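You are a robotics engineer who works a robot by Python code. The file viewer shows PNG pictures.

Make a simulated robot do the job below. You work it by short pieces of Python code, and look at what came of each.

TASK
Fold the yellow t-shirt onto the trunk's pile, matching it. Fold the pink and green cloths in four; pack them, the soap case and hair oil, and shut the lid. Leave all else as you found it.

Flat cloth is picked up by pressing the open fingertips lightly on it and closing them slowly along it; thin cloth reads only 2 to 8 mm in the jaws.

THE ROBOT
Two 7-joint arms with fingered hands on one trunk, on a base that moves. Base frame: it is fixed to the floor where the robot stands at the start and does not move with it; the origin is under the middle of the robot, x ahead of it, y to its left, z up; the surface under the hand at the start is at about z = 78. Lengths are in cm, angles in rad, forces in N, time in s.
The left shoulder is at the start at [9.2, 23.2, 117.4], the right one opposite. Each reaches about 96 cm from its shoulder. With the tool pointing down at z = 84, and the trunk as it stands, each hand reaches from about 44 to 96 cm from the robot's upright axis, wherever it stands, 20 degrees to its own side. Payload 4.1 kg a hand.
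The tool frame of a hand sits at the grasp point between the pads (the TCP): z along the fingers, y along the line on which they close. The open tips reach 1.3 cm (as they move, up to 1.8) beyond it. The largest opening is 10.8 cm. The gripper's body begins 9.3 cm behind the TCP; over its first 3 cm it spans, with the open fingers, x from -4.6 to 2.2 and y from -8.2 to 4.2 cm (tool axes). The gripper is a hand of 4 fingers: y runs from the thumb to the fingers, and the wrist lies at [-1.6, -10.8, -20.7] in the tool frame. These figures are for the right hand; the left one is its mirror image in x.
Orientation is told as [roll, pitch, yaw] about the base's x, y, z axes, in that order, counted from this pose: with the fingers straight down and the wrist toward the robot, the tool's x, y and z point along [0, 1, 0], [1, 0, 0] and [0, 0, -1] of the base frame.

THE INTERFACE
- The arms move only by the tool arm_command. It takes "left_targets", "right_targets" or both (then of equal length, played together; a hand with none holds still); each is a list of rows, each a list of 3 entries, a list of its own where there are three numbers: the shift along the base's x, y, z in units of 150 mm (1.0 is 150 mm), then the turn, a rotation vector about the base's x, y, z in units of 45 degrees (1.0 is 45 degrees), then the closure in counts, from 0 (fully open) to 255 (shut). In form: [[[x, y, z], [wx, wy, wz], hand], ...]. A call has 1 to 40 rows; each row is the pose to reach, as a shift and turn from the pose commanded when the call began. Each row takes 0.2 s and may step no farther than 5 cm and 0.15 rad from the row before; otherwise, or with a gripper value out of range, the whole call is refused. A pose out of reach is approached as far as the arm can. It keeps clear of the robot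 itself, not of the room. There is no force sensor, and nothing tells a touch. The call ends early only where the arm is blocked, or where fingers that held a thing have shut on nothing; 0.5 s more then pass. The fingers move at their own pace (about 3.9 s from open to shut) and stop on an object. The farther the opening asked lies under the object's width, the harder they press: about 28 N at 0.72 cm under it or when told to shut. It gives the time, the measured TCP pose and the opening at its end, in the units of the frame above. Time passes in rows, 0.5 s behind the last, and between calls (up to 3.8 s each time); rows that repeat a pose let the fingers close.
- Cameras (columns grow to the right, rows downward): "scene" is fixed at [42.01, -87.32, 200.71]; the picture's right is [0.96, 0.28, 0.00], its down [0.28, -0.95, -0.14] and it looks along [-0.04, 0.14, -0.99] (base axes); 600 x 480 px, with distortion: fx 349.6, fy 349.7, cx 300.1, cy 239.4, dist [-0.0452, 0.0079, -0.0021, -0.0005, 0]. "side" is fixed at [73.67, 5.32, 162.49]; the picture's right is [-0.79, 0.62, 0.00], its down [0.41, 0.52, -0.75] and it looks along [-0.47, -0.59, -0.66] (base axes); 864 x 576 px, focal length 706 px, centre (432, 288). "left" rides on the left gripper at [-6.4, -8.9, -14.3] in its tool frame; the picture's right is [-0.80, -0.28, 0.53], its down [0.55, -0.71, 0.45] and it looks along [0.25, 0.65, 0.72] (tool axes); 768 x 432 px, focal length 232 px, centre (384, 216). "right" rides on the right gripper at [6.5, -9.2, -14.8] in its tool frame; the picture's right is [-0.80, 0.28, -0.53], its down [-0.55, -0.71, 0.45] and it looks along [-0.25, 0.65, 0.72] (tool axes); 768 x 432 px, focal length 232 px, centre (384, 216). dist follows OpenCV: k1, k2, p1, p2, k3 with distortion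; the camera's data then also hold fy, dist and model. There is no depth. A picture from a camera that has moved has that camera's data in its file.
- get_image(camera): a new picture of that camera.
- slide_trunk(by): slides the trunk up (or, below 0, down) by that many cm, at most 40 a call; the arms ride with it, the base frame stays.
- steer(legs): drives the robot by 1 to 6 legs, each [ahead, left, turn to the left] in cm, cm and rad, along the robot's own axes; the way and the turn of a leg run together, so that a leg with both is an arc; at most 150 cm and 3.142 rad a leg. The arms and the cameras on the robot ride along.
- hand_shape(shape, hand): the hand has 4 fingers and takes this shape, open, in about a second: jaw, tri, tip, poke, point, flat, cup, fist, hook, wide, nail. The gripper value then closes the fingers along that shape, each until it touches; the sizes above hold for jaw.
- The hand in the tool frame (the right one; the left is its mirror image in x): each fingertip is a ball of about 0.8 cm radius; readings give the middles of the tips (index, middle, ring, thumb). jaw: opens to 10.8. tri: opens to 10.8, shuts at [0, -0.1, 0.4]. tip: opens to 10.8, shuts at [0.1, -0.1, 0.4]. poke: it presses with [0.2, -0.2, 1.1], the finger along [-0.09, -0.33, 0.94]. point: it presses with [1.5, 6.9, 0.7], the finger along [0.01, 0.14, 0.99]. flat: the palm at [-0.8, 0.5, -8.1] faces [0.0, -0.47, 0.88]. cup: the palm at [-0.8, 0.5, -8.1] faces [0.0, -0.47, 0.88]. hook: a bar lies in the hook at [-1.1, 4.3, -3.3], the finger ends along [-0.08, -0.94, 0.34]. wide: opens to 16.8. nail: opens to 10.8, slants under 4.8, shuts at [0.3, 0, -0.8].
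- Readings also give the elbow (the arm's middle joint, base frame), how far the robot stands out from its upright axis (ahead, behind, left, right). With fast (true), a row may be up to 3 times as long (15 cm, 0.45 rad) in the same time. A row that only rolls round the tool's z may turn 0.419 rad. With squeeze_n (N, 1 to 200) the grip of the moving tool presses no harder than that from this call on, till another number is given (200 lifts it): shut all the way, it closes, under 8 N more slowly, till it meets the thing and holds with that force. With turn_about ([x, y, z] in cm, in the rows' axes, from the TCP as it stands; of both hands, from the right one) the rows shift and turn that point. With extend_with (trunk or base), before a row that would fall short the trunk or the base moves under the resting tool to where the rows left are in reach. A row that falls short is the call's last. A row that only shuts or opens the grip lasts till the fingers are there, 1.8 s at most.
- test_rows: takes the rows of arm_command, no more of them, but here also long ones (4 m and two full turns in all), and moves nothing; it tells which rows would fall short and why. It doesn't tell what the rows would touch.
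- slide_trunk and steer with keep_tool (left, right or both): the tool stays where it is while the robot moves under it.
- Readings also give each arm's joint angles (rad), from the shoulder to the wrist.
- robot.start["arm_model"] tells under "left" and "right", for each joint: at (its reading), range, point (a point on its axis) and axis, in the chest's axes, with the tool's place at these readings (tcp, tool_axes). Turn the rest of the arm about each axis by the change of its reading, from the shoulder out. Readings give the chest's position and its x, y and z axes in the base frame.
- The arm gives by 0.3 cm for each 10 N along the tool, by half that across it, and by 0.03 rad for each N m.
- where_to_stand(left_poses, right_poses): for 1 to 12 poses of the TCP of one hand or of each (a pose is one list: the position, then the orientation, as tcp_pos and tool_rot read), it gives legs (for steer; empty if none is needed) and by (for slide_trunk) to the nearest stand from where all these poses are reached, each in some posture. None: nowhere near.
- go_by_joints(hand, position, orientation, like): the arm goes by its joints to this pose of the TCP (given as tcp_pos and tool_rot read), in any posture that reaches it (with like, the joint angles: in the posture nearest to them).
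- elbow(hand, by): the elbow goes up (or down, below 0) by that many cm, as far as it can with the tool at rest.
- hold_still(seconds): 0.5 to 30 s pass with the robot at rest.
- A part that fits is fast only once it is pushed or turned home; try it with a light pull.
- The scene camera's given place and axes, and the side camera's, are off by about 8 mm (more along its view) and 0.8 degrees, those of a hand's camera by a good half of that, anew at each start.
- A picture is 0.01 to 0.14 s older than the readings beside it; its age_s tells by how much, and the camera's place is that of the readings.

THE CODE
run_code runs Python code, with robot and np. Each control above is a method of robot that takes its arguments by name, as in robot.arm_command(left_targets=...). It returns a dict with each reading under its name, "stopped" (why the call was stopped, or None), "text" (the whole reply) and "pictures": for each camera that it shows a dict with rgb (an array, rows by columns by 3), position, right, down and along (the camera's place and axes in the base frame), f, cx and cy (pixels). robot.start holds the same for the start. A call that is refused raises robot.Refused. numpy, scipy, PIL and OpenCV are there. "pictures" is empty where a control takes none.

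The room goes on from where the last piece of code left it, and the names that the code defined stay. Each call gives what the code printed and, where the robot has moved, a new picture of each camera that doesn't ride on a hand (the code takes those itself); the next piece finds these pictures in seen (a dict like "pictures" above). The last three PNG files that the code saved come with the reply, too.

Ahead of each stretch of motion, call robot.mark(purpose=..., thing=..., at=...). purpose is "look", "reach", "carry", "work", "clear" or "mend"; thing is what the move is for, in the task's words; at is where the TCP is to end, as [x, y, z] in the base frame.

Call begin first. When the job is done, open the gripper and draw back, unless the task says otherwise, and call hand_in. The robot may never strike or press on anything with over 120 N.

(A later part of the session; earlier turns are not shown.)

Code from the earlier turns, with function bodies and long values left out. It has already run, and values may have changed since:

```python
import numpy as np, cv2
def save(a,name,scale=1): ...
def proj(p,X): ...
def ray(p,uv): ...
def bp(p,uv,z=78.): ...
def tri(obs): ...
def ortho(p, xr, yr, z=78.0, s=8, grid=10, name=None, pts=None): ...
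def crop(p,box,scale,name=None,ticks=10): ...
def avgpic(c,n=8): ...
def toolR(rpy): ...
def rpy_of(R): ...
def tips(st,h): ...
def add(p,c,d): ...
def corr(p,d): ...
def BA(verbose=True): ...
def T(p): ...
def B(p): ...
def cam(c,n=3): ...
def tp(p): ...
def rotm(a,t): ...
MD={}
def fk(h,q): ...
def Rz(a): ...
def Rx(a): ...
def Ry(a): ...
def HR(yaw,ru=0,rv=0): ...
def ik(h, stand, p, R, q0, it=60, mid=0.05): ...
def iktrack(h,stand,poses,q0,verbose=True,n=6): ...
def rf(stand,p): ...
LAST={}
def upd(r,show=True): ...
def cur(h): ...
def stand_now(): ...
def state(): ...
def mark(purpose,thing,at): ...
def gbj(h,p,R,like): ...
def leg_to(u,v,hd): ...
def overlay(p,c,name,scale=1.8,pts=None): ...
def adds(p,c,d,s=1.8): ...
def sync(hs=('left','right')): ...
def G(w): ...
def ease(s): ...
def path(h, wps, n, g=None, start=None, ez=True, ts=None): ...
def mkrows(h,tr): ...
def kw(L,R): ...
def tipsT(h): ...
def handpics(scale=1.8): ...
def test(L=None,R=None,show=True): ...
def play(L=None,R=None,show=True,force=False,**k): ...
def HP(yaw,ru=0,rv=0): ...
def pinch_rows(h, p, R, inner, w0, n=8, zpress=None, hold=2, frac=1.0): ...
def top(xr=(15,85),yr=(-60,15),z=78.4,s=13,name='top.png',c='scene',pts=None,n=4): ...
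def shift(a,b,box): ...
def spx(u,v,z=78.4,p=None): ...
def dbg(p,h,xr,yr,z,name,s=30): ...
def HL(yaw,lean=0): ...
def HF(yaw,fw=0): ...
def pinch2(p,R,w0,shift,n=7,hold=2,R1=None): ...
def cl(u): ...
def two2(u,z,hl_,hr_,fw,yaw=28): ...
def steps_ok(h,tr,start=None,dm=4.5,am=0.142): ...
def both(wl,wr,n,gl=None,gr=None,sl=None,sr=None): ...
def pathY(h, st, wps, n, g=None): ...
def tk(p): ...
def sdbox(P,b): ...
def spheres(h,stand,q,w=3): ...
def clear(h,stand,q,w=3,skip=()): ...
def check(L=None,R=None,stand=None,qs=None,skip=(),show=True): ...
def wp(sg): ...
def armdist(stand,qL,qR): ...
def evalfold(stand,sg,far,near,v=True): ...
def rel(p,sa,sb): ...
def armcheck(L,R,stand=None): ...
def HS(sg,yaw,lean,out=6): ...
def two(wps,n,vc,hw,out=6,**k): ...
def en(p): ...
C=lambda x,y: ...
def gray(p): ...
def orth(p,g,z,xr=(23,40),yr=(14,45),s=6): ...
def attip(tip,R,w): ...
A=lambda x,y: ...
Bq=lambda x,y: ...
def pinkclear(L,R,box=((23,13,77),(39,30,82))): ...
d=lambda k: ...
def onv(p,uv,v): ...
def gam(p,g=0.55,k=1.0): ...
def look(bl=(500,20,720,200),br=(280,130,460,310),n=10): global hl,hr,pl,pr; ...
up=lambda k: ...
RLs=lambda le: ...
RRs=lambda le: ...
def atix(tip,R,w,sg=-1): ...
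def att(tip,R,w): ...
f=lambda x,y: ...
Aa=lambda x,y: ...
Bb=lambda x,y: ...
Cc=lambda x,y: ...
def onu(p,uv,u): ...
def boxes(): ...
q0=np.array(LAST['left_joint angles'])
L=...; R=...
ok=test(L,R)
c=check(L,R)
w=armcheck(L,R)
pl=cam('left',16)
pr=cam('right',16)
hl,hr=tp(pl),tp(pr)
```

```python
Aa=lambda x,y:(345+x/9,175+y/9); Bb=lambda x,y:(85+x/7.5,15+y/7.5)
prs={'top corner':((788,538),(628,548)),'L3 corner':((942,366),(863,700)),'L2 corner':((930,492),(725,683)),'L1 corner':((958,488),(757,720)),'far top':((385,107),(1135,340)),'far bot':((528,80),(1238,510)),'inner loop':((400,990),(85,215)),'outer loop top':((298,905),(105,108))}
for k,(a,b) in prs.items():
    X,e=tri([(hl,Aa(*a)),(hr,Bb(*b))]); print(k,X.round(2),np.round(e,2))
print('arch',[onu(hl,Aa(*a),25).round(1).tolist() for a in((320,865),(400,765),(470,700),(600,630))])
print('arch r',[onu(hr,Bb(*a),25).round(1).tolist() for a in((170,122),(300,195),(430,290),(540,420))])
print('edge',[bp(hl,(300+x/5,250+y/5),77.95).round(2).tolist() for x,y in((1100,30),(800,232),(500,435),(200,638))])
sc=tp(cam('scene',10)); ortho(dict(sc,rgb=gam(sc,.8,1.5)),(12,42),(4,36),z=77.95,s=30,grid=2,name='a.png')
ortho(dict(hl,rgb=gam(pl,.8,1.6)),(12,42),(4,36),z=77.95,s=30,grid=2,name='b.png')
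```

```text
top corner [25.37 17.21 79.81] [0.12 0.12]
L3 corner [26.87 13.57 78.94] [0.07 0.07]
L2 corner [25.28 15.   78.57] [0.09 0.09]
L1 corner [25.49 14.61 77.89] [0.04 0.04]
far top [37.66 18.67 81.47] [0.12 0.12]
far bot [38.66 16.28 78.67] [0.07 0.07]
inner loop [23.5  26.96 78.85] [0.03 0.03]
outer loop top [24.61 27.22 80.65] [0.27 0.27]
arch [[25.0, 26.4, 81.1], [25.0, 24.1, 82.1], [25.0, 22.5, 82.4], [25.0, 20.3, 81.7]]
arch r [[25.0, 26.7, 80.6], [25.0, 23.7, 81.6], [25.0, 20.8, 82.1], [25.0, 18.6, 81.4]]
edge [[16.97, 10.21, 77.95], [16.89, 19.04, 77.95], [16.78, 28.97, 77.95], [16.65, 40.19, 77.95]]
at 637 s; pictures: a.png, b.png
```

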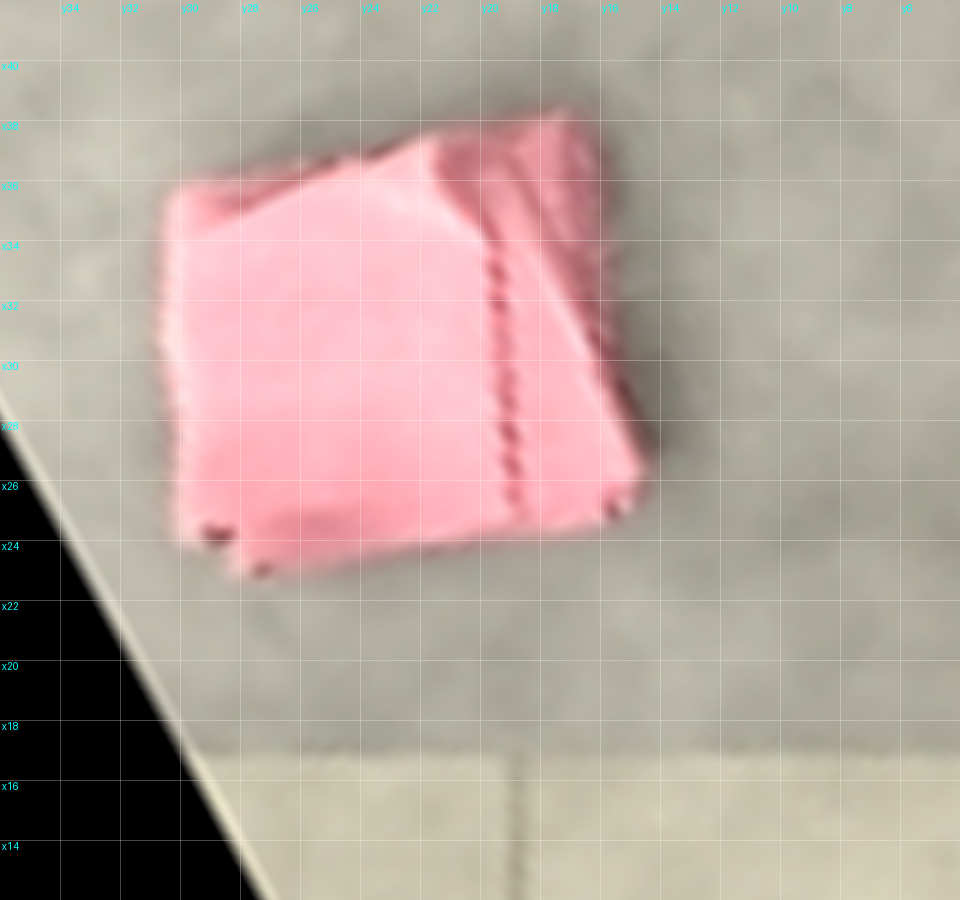

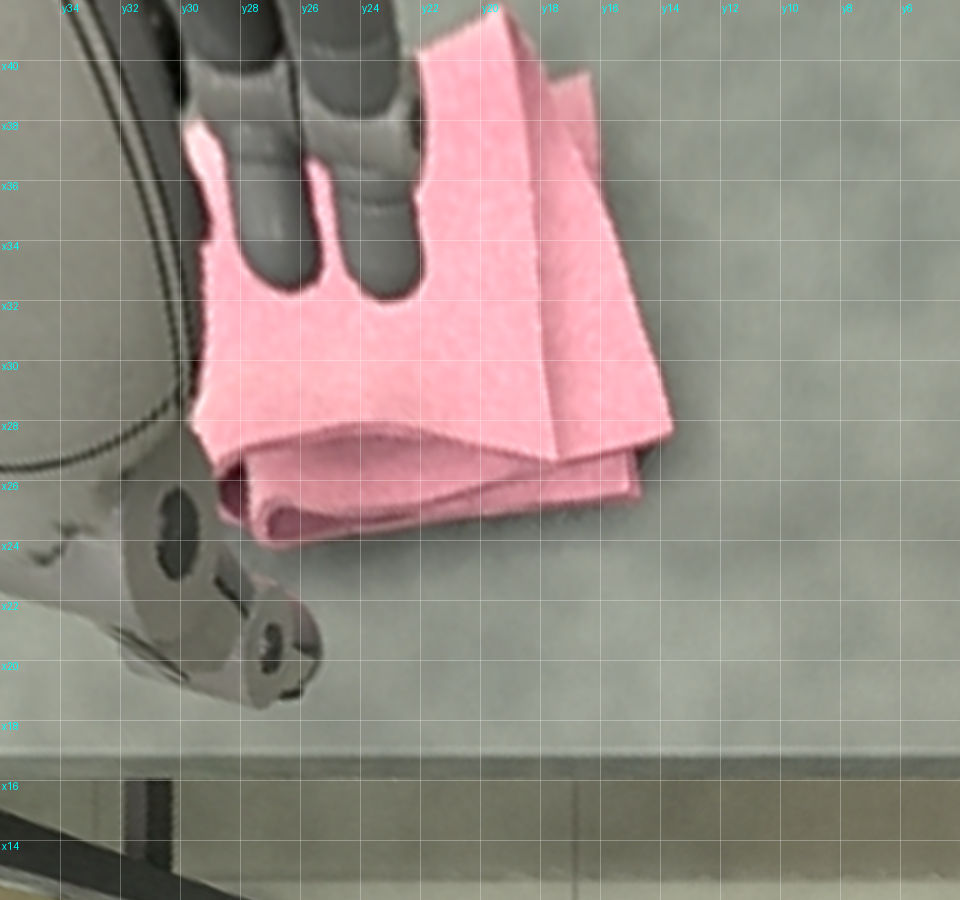

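```python
mark('work','pink cloth: press the crease flat',(29.4,25.2,80.5))
RC=HL(-7,0)
L,_=both([((25,25,87),HL(-6,0)),((29.3,27.2,83.3),RC),((29.4,27.0,81.9),RC),((29.4,26.1,81.2),RC),((29.4,25.2,80.4),RC)],None,17,gl=G(4.6))
L+=[L[-1]]
L2,_=both([((29.2,24.6,83),RC),attip((28.6,21.6,83.6),HL(5,0),5)],None,8,gl=G(5),sl=L[-1][:2]); L+=L2
ok=test(L); c=check(L)
if ok:
    play(L)
    look((330,130,530,330),(85,15,260,120))
    sc=tp(cam('scene',10)); ortho(dict(sc,rgb=gam(sc,.9,1.3)),(12,42),(4,36),z=79.3,s=30,grid=2,name='c.png')
```

```text
TEST: every row is in reach
 check left (8.2, 'palm', 'table', 16) min|q6| 0.95 end q [ 0.3   0.48 -0.84  1.76 -0.02 -1.26  1.09] elb [-11.  44. 103.] err 0.0
t 642.3 stopped None stand [-32.71   5.55  -0.34 136.14]
  left [25.35 21.3  84.  ] rpy [0. 0. 5.] w 5.04 q [ 0.3   0.47 -0.83  1.76 -0.03 -1.26  1.09] elb [-12.  44. 103.]
  right [ 15.16 -18.89  96.98] rpy [ 0.  -0.2 11.7] w 5.71 q [ 0.55  1.22 -1.26  2.36  0.2  -1.09  1.36] elb [-11. -52. 124.]
   left meas-cmd [ 0.03 -0.02 -0.02] tips [[-0.89, 3.3, 0.47], [0.87, 3.31, 0.36], [2.67, 3.32, 0.12], [0.3, -3.27, 0.3]]
at 642 s; pictures: scene, side, a.png, b.png, c.png
```

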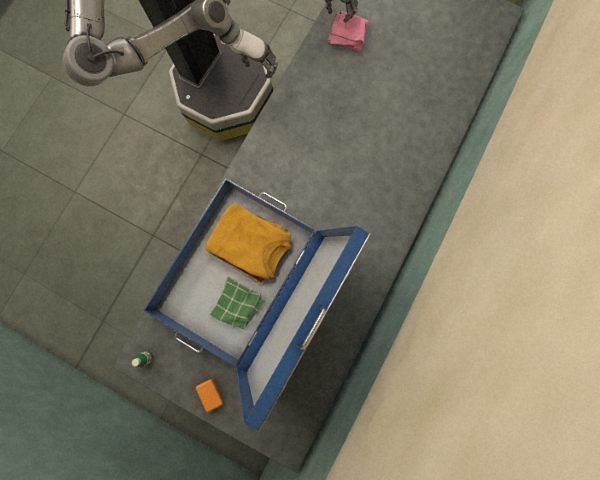

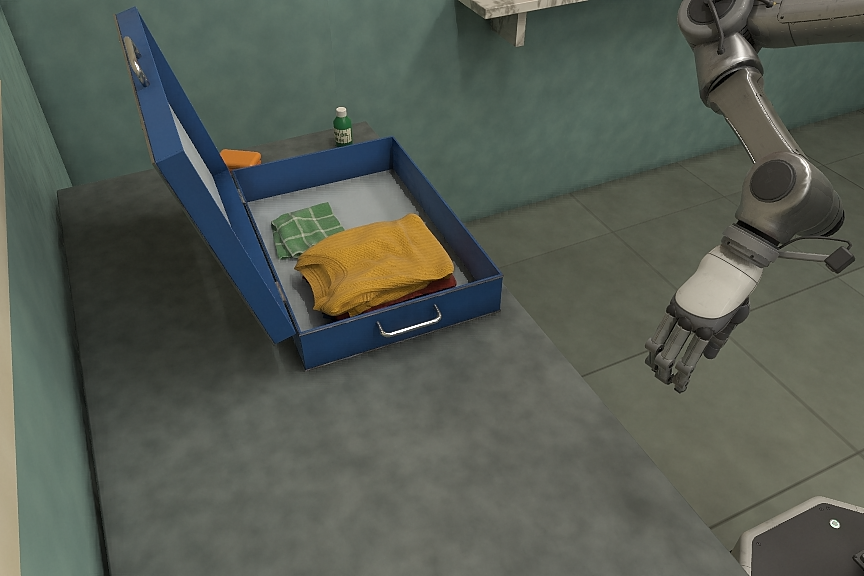

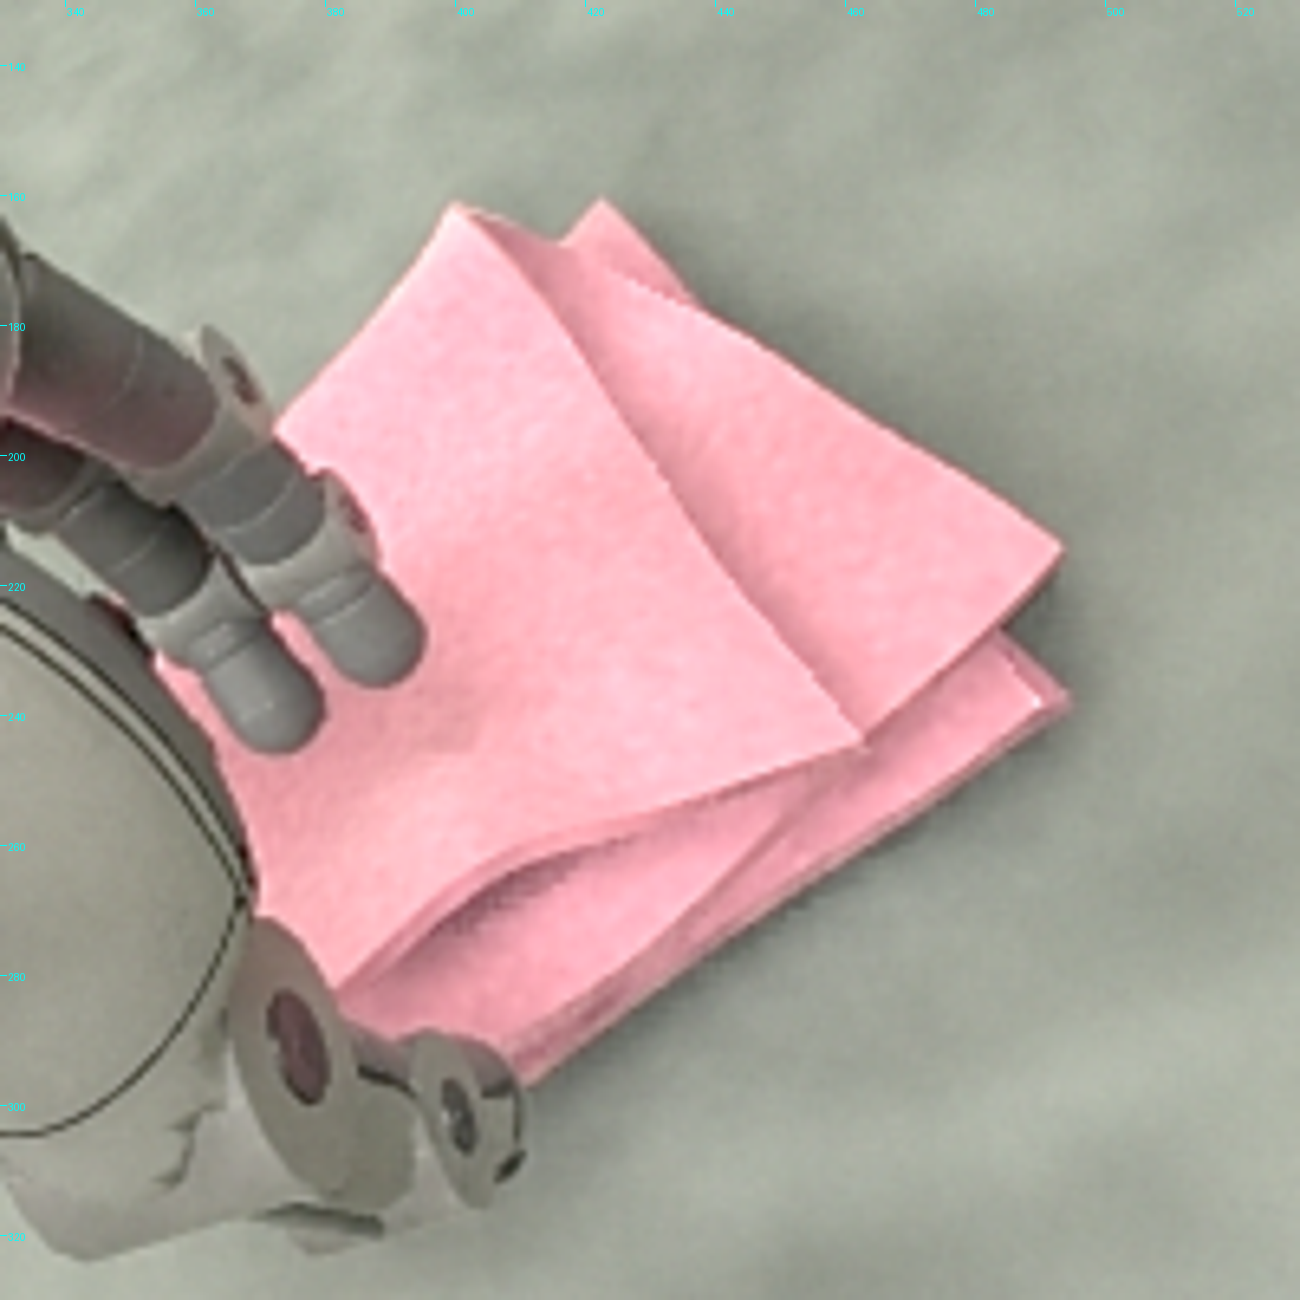

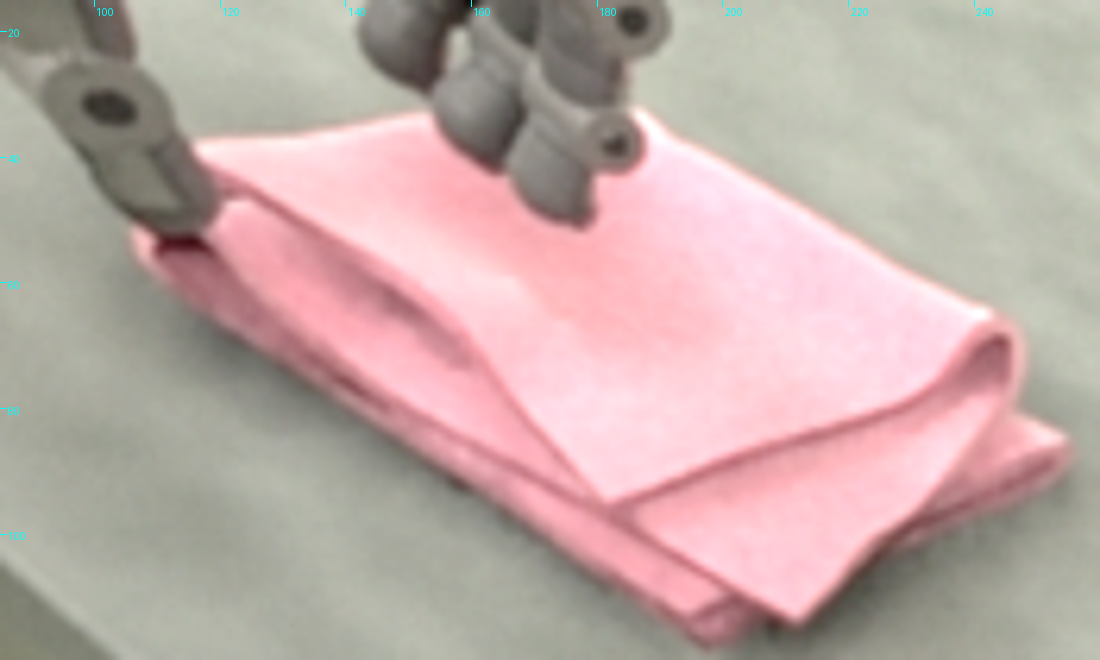

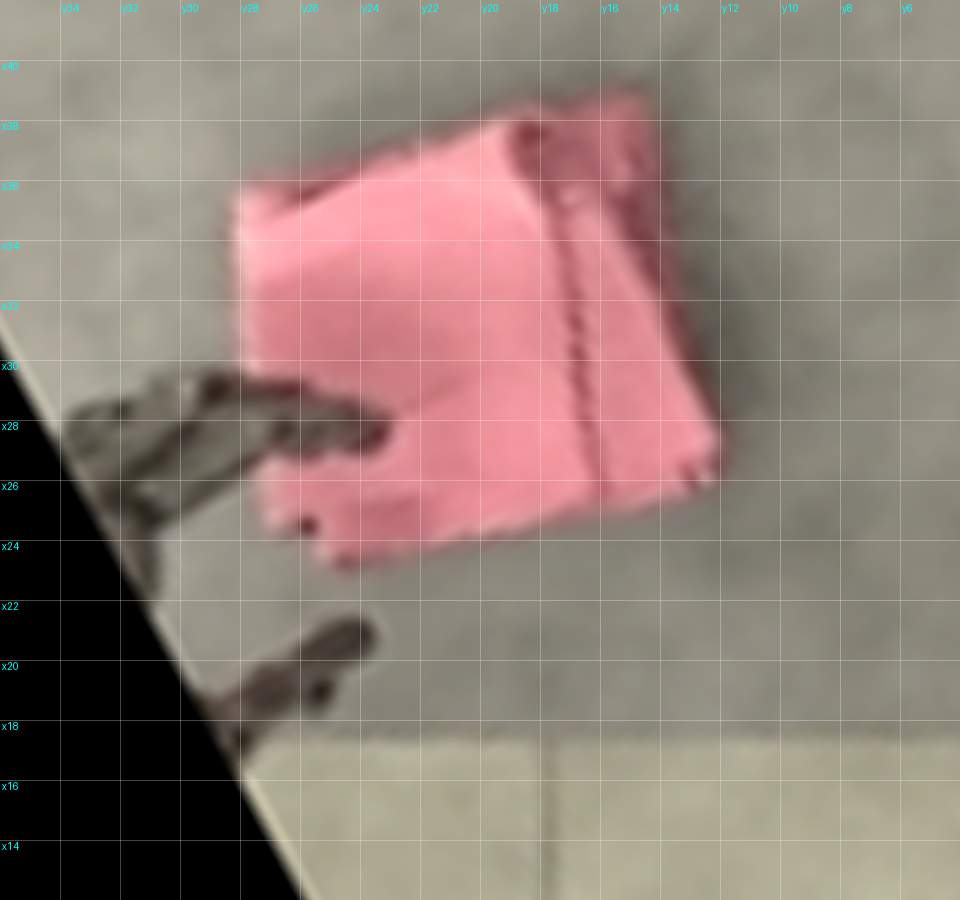

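```python
mark('reach','pink cloth: draw it over the table edge to get the thumb under',attip((17.3,20.2,80.0),HL(0,50),6)[0])
L,_=both([attip((28.6,20.4,82),HL(9,1),6),attip((28.6,20.3,79.98),HL(9,1),6)],None,7,gl=G(6))
L2,_=both([attip((23.3,20.2,79.98),HL(4,8),6),attip((20,20.2,79.98),HL(1,29),6),attip((17.4,20.2,80.0),HL(0,50),6)],None,18,gl=G(6),sl=L[-1][:2]); L+=L2
th=np.array([r_[0]+r_[1]@np.array((.3,-3.85,.3)) for r_ in L2]); print(th[:,[0,2]].round(1).tolist())
ok=test(L); c=check(L)
if ok:
    play(L); print(tipsT('left'))
    look((300,110,560,350),(20,30,260,200))
    sc=tp(cam('scene',10)); ortho(dict(sc,rgb=gam(sc,.9,1.3)),(6,36),(4,36),z=79.3,s=30,grid=2,name='c.png')
```

```text
[[20.3, 79.9], [19.4, 79.8], [18.3, 79.6], [17.0, 79.4], [15.9, 79.1], [15.2, 78.8], [14.6, 78.3], [14.1, 77.7], [13.7, 77.2], [13.4, 76.6], [13.1, 76.1], [12.9, 75.7], [12.7, 75.3], [12.6, 75.0], [12.5, 74.7], [12.4, 74.5], [12.4, 74.3], [12.4, 74.2]]
TEST: every row is in reach
 check left (6.6, 'palm', 'table', 15) min|q6| 0.78 end q [-0.04  0.46 -0.98  1.29 -1.74 -0.99  2.36] elb [-25.  44. 101.] err 0.0
t 647.8 stopped None stand [-32.71   5.55  -0.34 136.12]
  left [14.61 20.13 77.48] rpy [ -0.2 -50.2   0.2] w 5.98 q [-0.03  0.46 -0.99  1.29 -1.73 -1.    2.36] elb [-25.  44. 101.]
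  right [ 15.14 -18.88  96.99] rpy [ 0.  -0.2 11.7] w 5.71 q [ 0.55  1.21 -1.26  2.36  0.2  -1.09  1.36] elb [-11. -52. 124.]
   left meas-cmd [-0.02 -0.07  0.12] tips [[-0.9, 3.73, 0.39], [0.9, 3.63, 0.36], [2.74, 3.94, 0.02], [0.37, -3.79, 0.33]]
[[17.3  19.24 80.1 ]
 [17.21 21.04 80.04]
 [17.15 22.88 80.49]
 [12.44 20.49 74.36]]
at 648 s; pictures: scene, side, a.png, b.png, c.png
```

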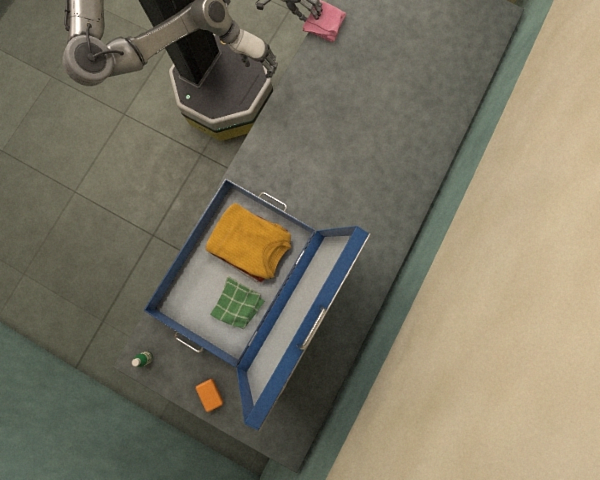

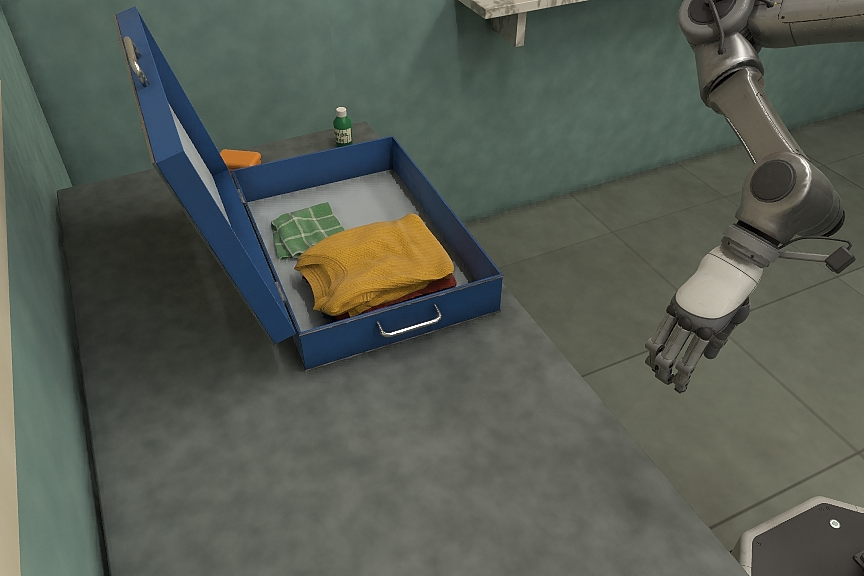

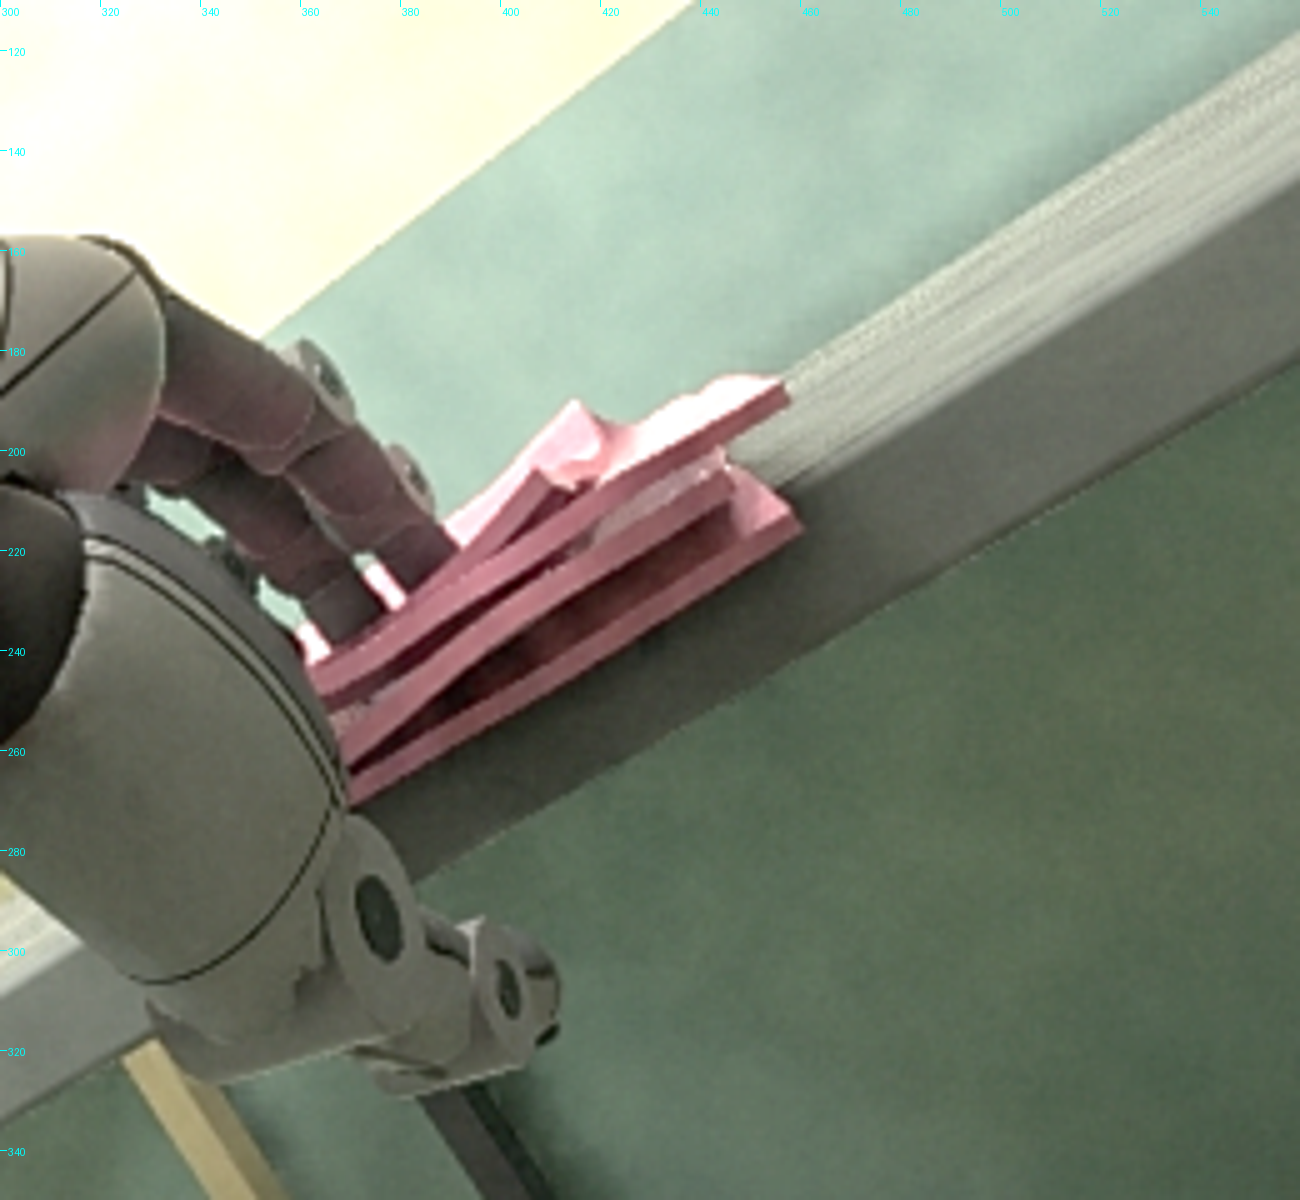

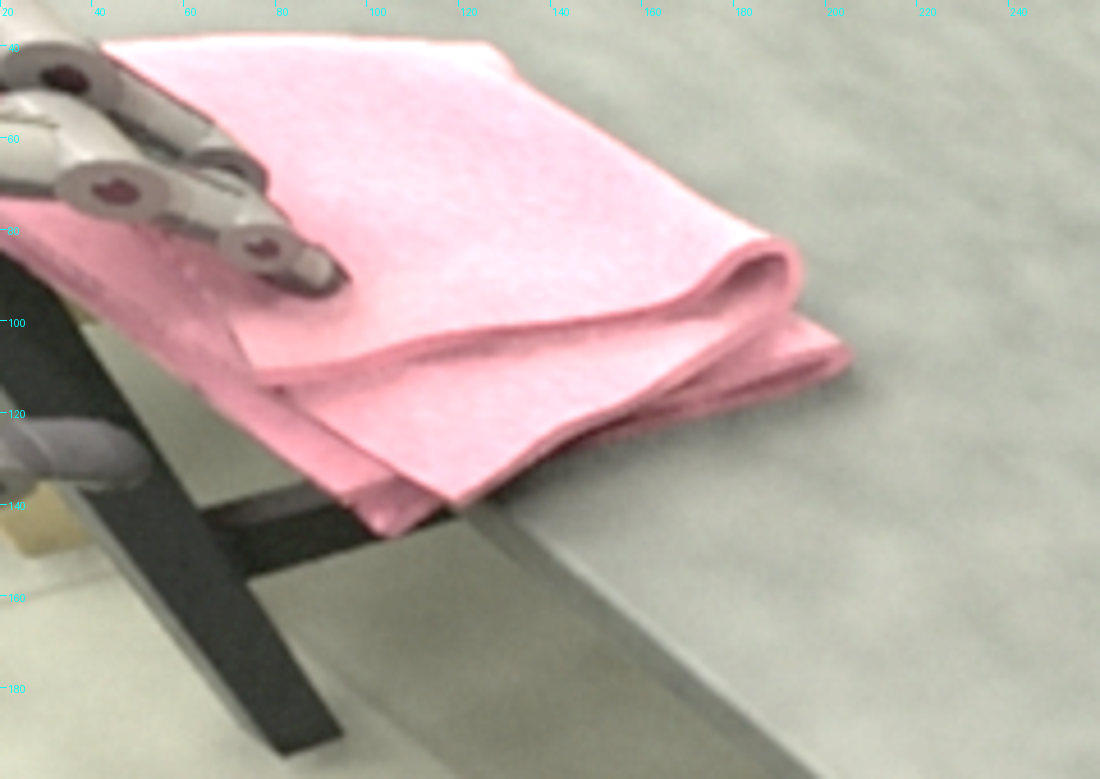

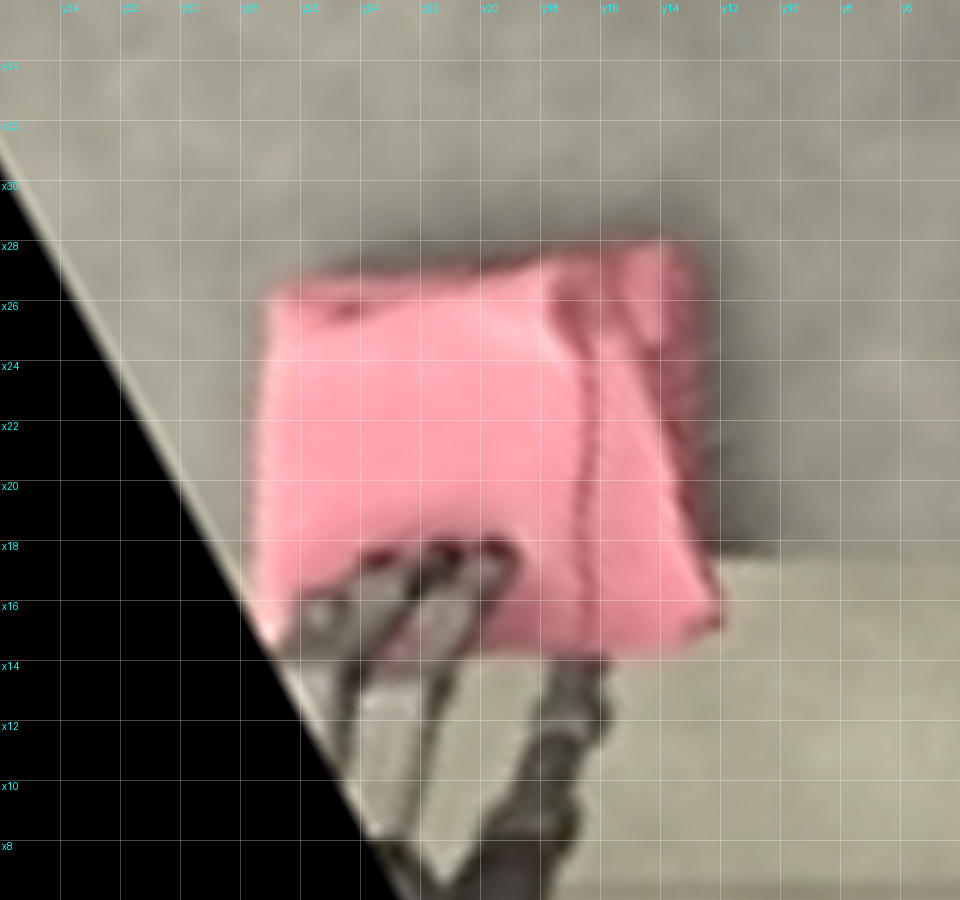

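```python
RE=HL(0,50); tipE=np.array((17.3,20.2,80.05)); L=[]
mark('reach','pink cloth',attip(tipE,RE,1.1)[0])
for i in range(1,14):
    w=max(0,6-.55*i); wa=max(1.1,6-.55*max(0,i-.6))
    L.append(attip(tipE,RE,wa)+(G(w),))
play(L,squeeze_n=14); print(tipsT('left'))
look((300,110,560,350),(20,30,260,200))
```

```text
t 651.3 stopped None stand [-32.71   5.55  -0.34 136.12]
  left [16.14 20.13 79.48] rpy [ -0.  -50.2   0. ] w 0.84 q [-0.02  0.48 -0.97  1.35 -1.69 -0.97  2.29] elb [-24.  45. 101.]
  right [ 15.14 -18.89  96.98] rpy [ 0.  -0.2 11.7] w 5.71 q [ 0.55  1.21 -1.26  2.36  0.2  -1.09  1.36] elb [-11. -52. 124.]
   left meas-cmd [ 0.03 -0.07  0.19] tips [[-0.86, 1.19, 0.45], [0.99, 1.16, 0.49], [2.66, 0.85, 0.06], [0.0, -1.19, 0.21]]
[[17.25 19.27 80.11]
 [17.26 21.12 80.06]
 [16.73 22.79 80.09]
 [15.54 20.13 78.43]]
at 651 s; pictures: scene, side, a.png, b.png
```

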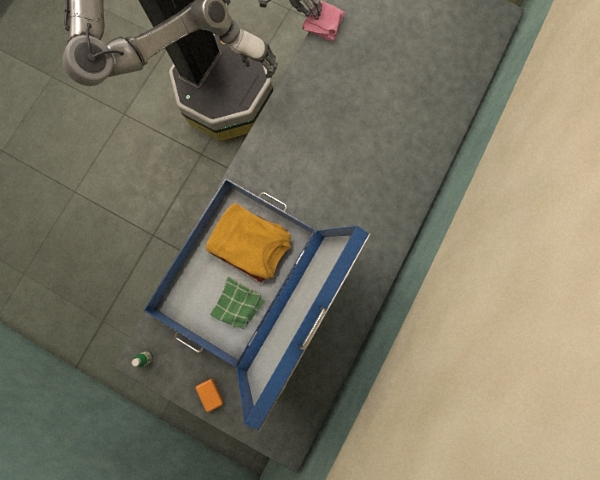

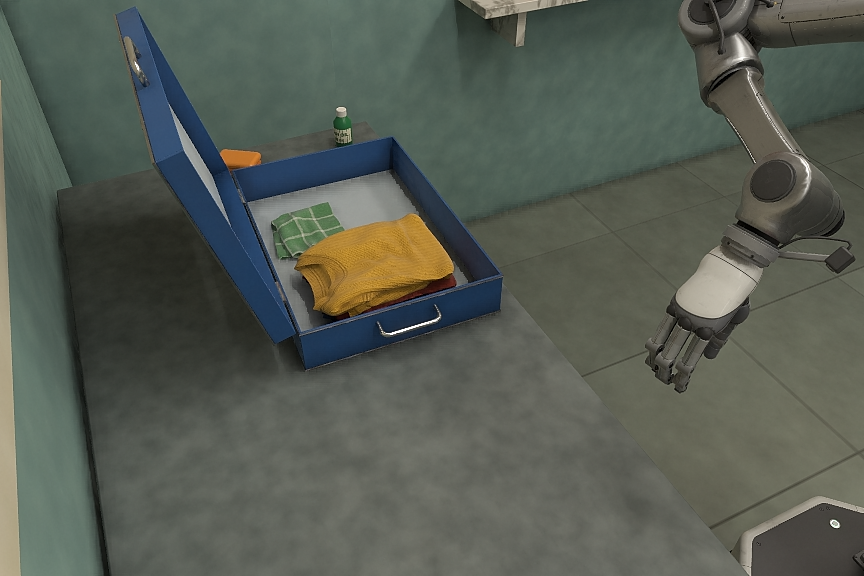

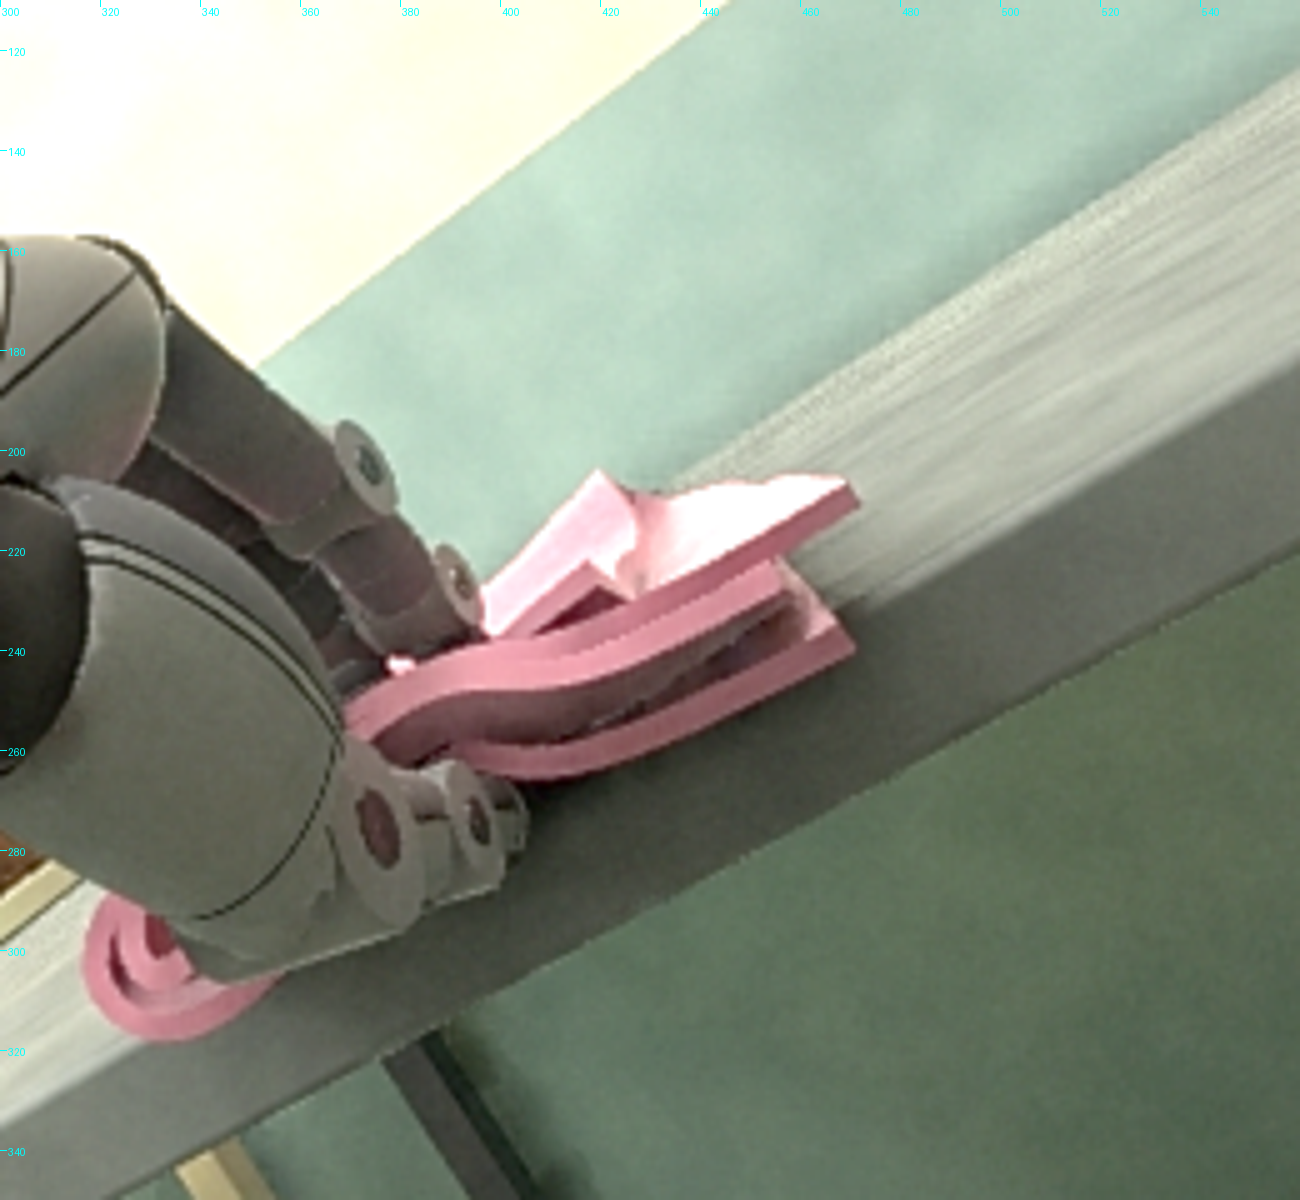

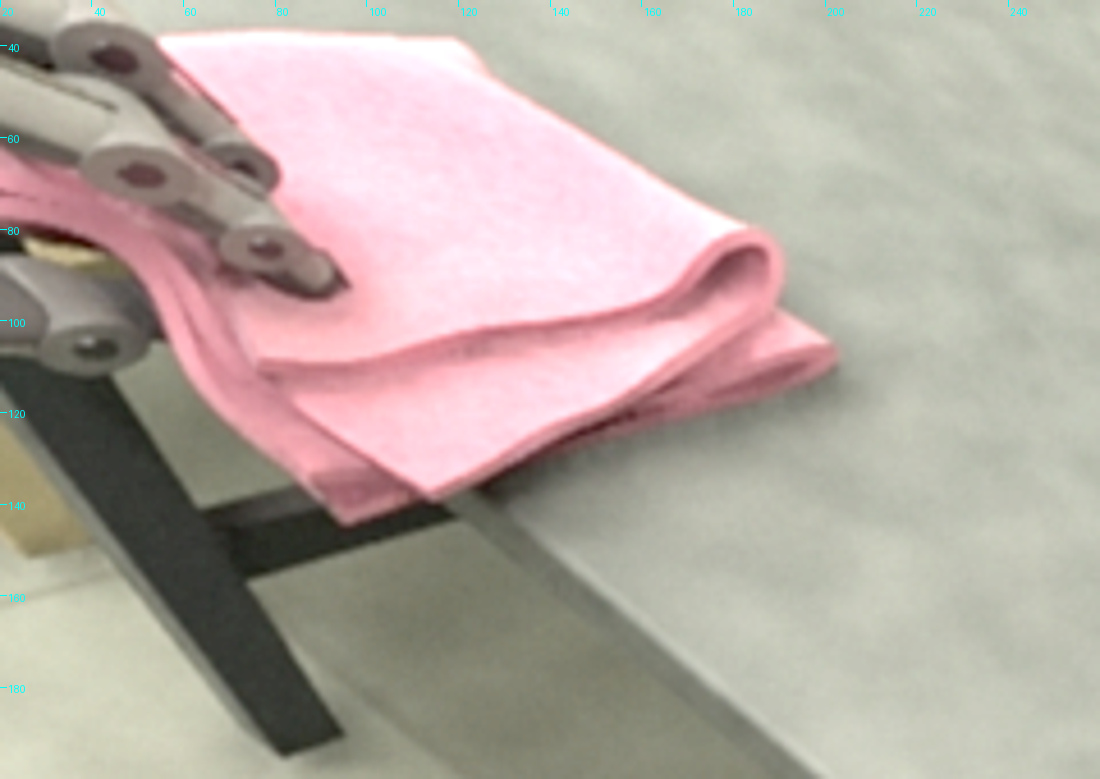

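```python
from PIL import Image
sc=robot.get_image(camera='scene')['pictures']['scene']
sd=robot.get_image(camera='side')['pictures']['side']
Image.fromarray(sc['rgb']).resize((1200,960),Image.LANCZOS).save('a.png')
Image.fromarray(sd['rgb']).resize((1296,864),Image.LANCZOS).save('b.png')
print(cur('left'),cur('right'),stand_now())
```

```text
(array([16.14, 20.13, 79.48]), array([[-0.  ,  0.64,  0.77],
       [ 1.  ,  0.  ,  0.  ],
       [ 0.  ,  0.77, -0.64]])) (array([ 15.14, -18.89,  96.98]), array([[-0.2 ,  0.98,  0.  ],
       [ 0.98,  0.2 ,  0.  ],
       [ 0.  ,  0.  , -1.  ]])) (np.float64(-32.713939576460135), np.float64(5.546598722434769), np.float64(-0.3353250675220165), 136.12)
at 651 s; pictures: a.png, b.png
```

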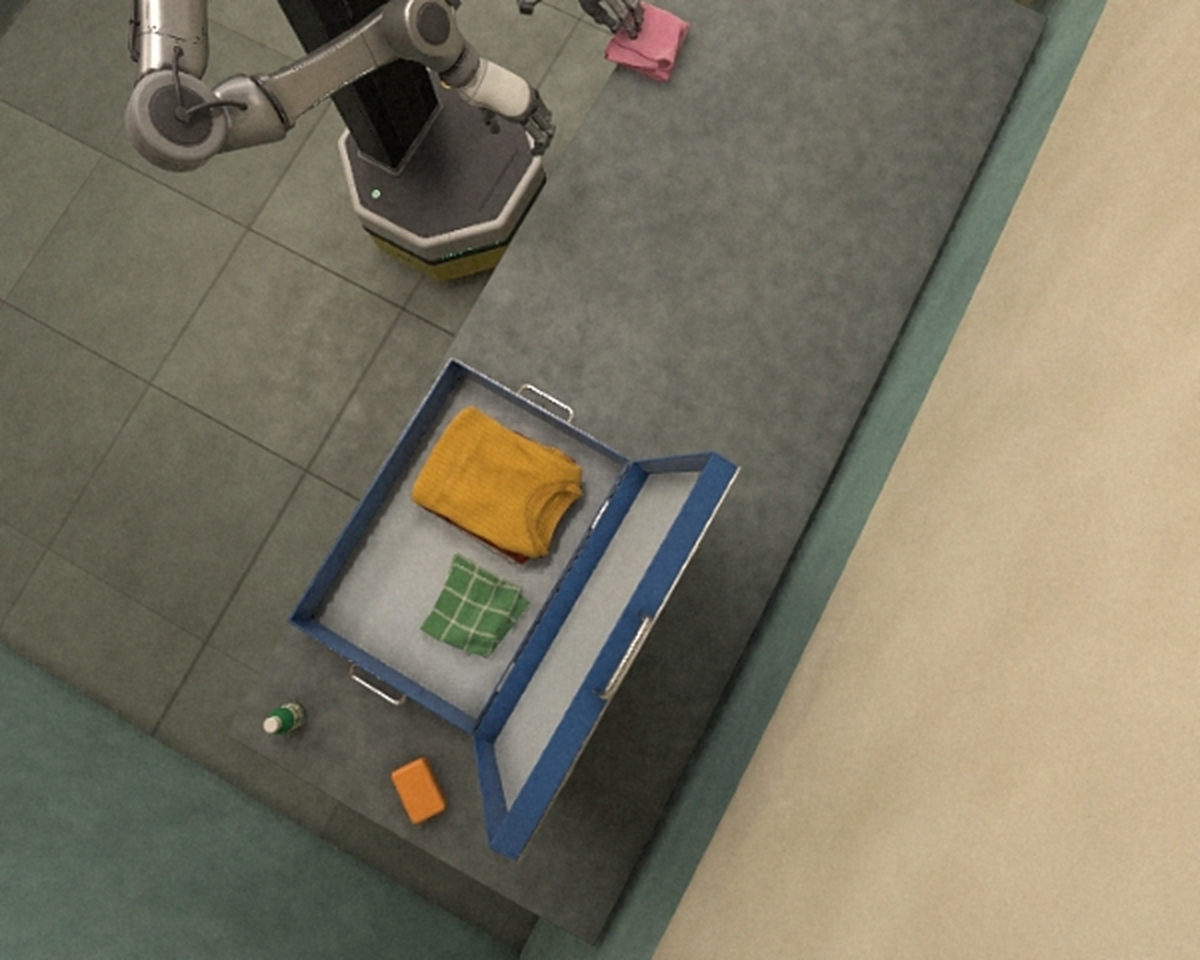

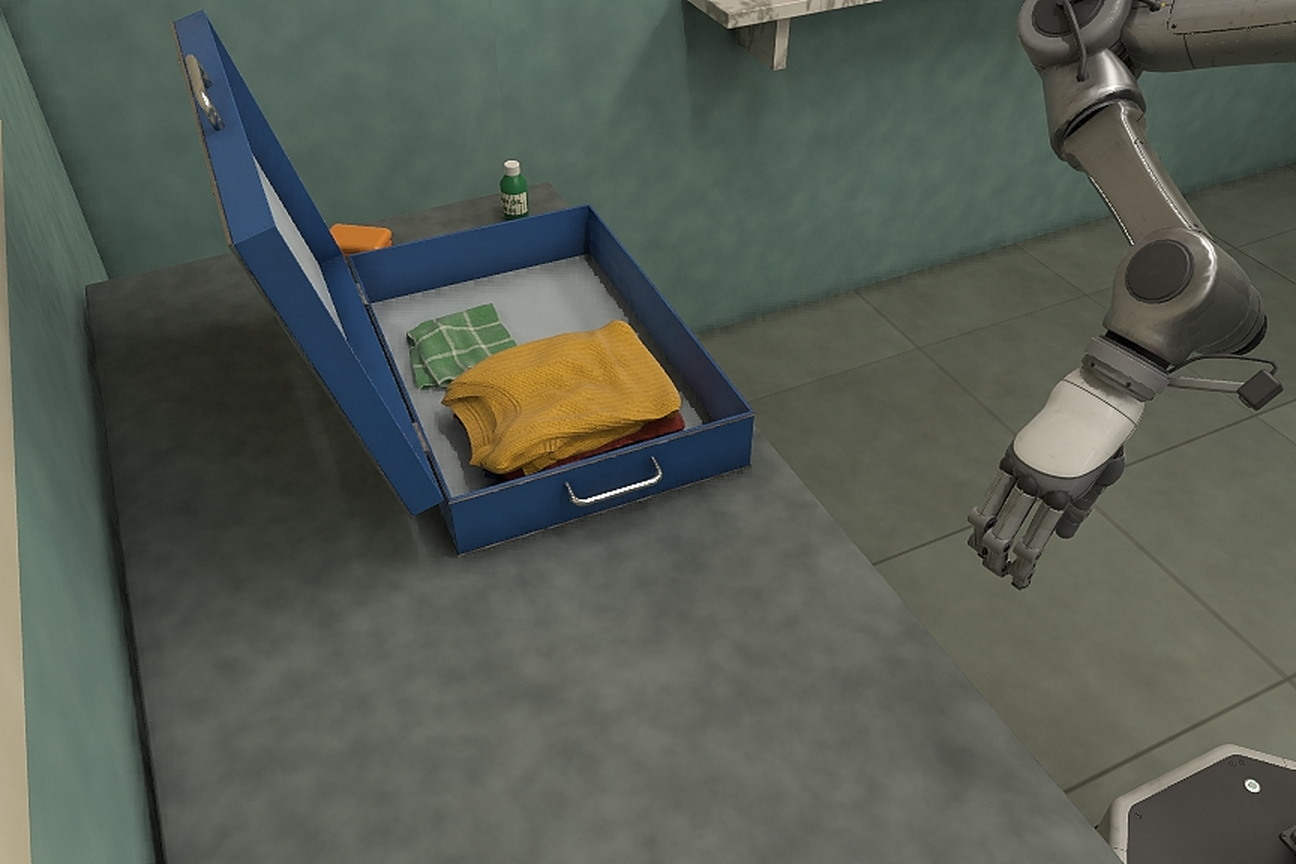

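```python
sync()
wl=[((17.5,20.1,84.5),HL(0,40)),((20.5,20.1,91.5),HL(0,18)),((19,20.1,102),HL(0,0))]
L,_=both(wl,None,13,gl=255)
print(len(L)); check(L); armcheck(L,None)
mark('carry','pink cloth',(19,20.1,102))
r=play(L,None)
pl=cam('left',6); pr=cam('right',6)
Image.fromarray(gam(pl,.75,1.5)['rgb'] if isinstance(gam(pl,.75,1.5),dict) else gam(pl,.75,1.5)).resize((1382,778),Image.LANCZOS).save('a.png')
Image.fromarray(gam(pr,.75,1.5)['rgb'] if isinstance(gam(pr,.75,1.5),dict) else gam(pr,.75,1.5)).resize((1382,778),Image.LANCZOS).save('b.png')
```

```text
13
 check left (7.9, 'palm', 'table', 0) min|q6| 0.79 end q [ 0.34  0.48 -0.7   2.3   0.11 -1.79  0.93] elb [ -9.  44. 104.] err 0.0
 arms (23.6, 'cam', 'cam', 9)
t 654.4 stopped None stand [-32.71   5.55  -0.34 136.15]
  left [ 18.99  20.09 101.83] rpy [0.  0.1 0. ] w 0.25 q [ 0.34  0.48 -0.7   2.31  0.1  -1.79  0.93] elb [-10.  44. 104.]
  right [ 15.16 -18.89  96.98] rpy [ 0.  -0.2 11.7] w 5.71 q [ 0.55  1.21 -1.26  2.36  0.19 -1.09  1.36] elb [-11. -52. 124.]
   left meas-cmd [-0.01 -0.01 -0.17] tips [[-0.92, 0.7, 0.49], [0.92, 0.94, 0.52], [2.72, 0.48, 0.0], [0.0, -1.45, 0.37]]
at 656 s; pictures: scene, side, a.png, b.png
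```

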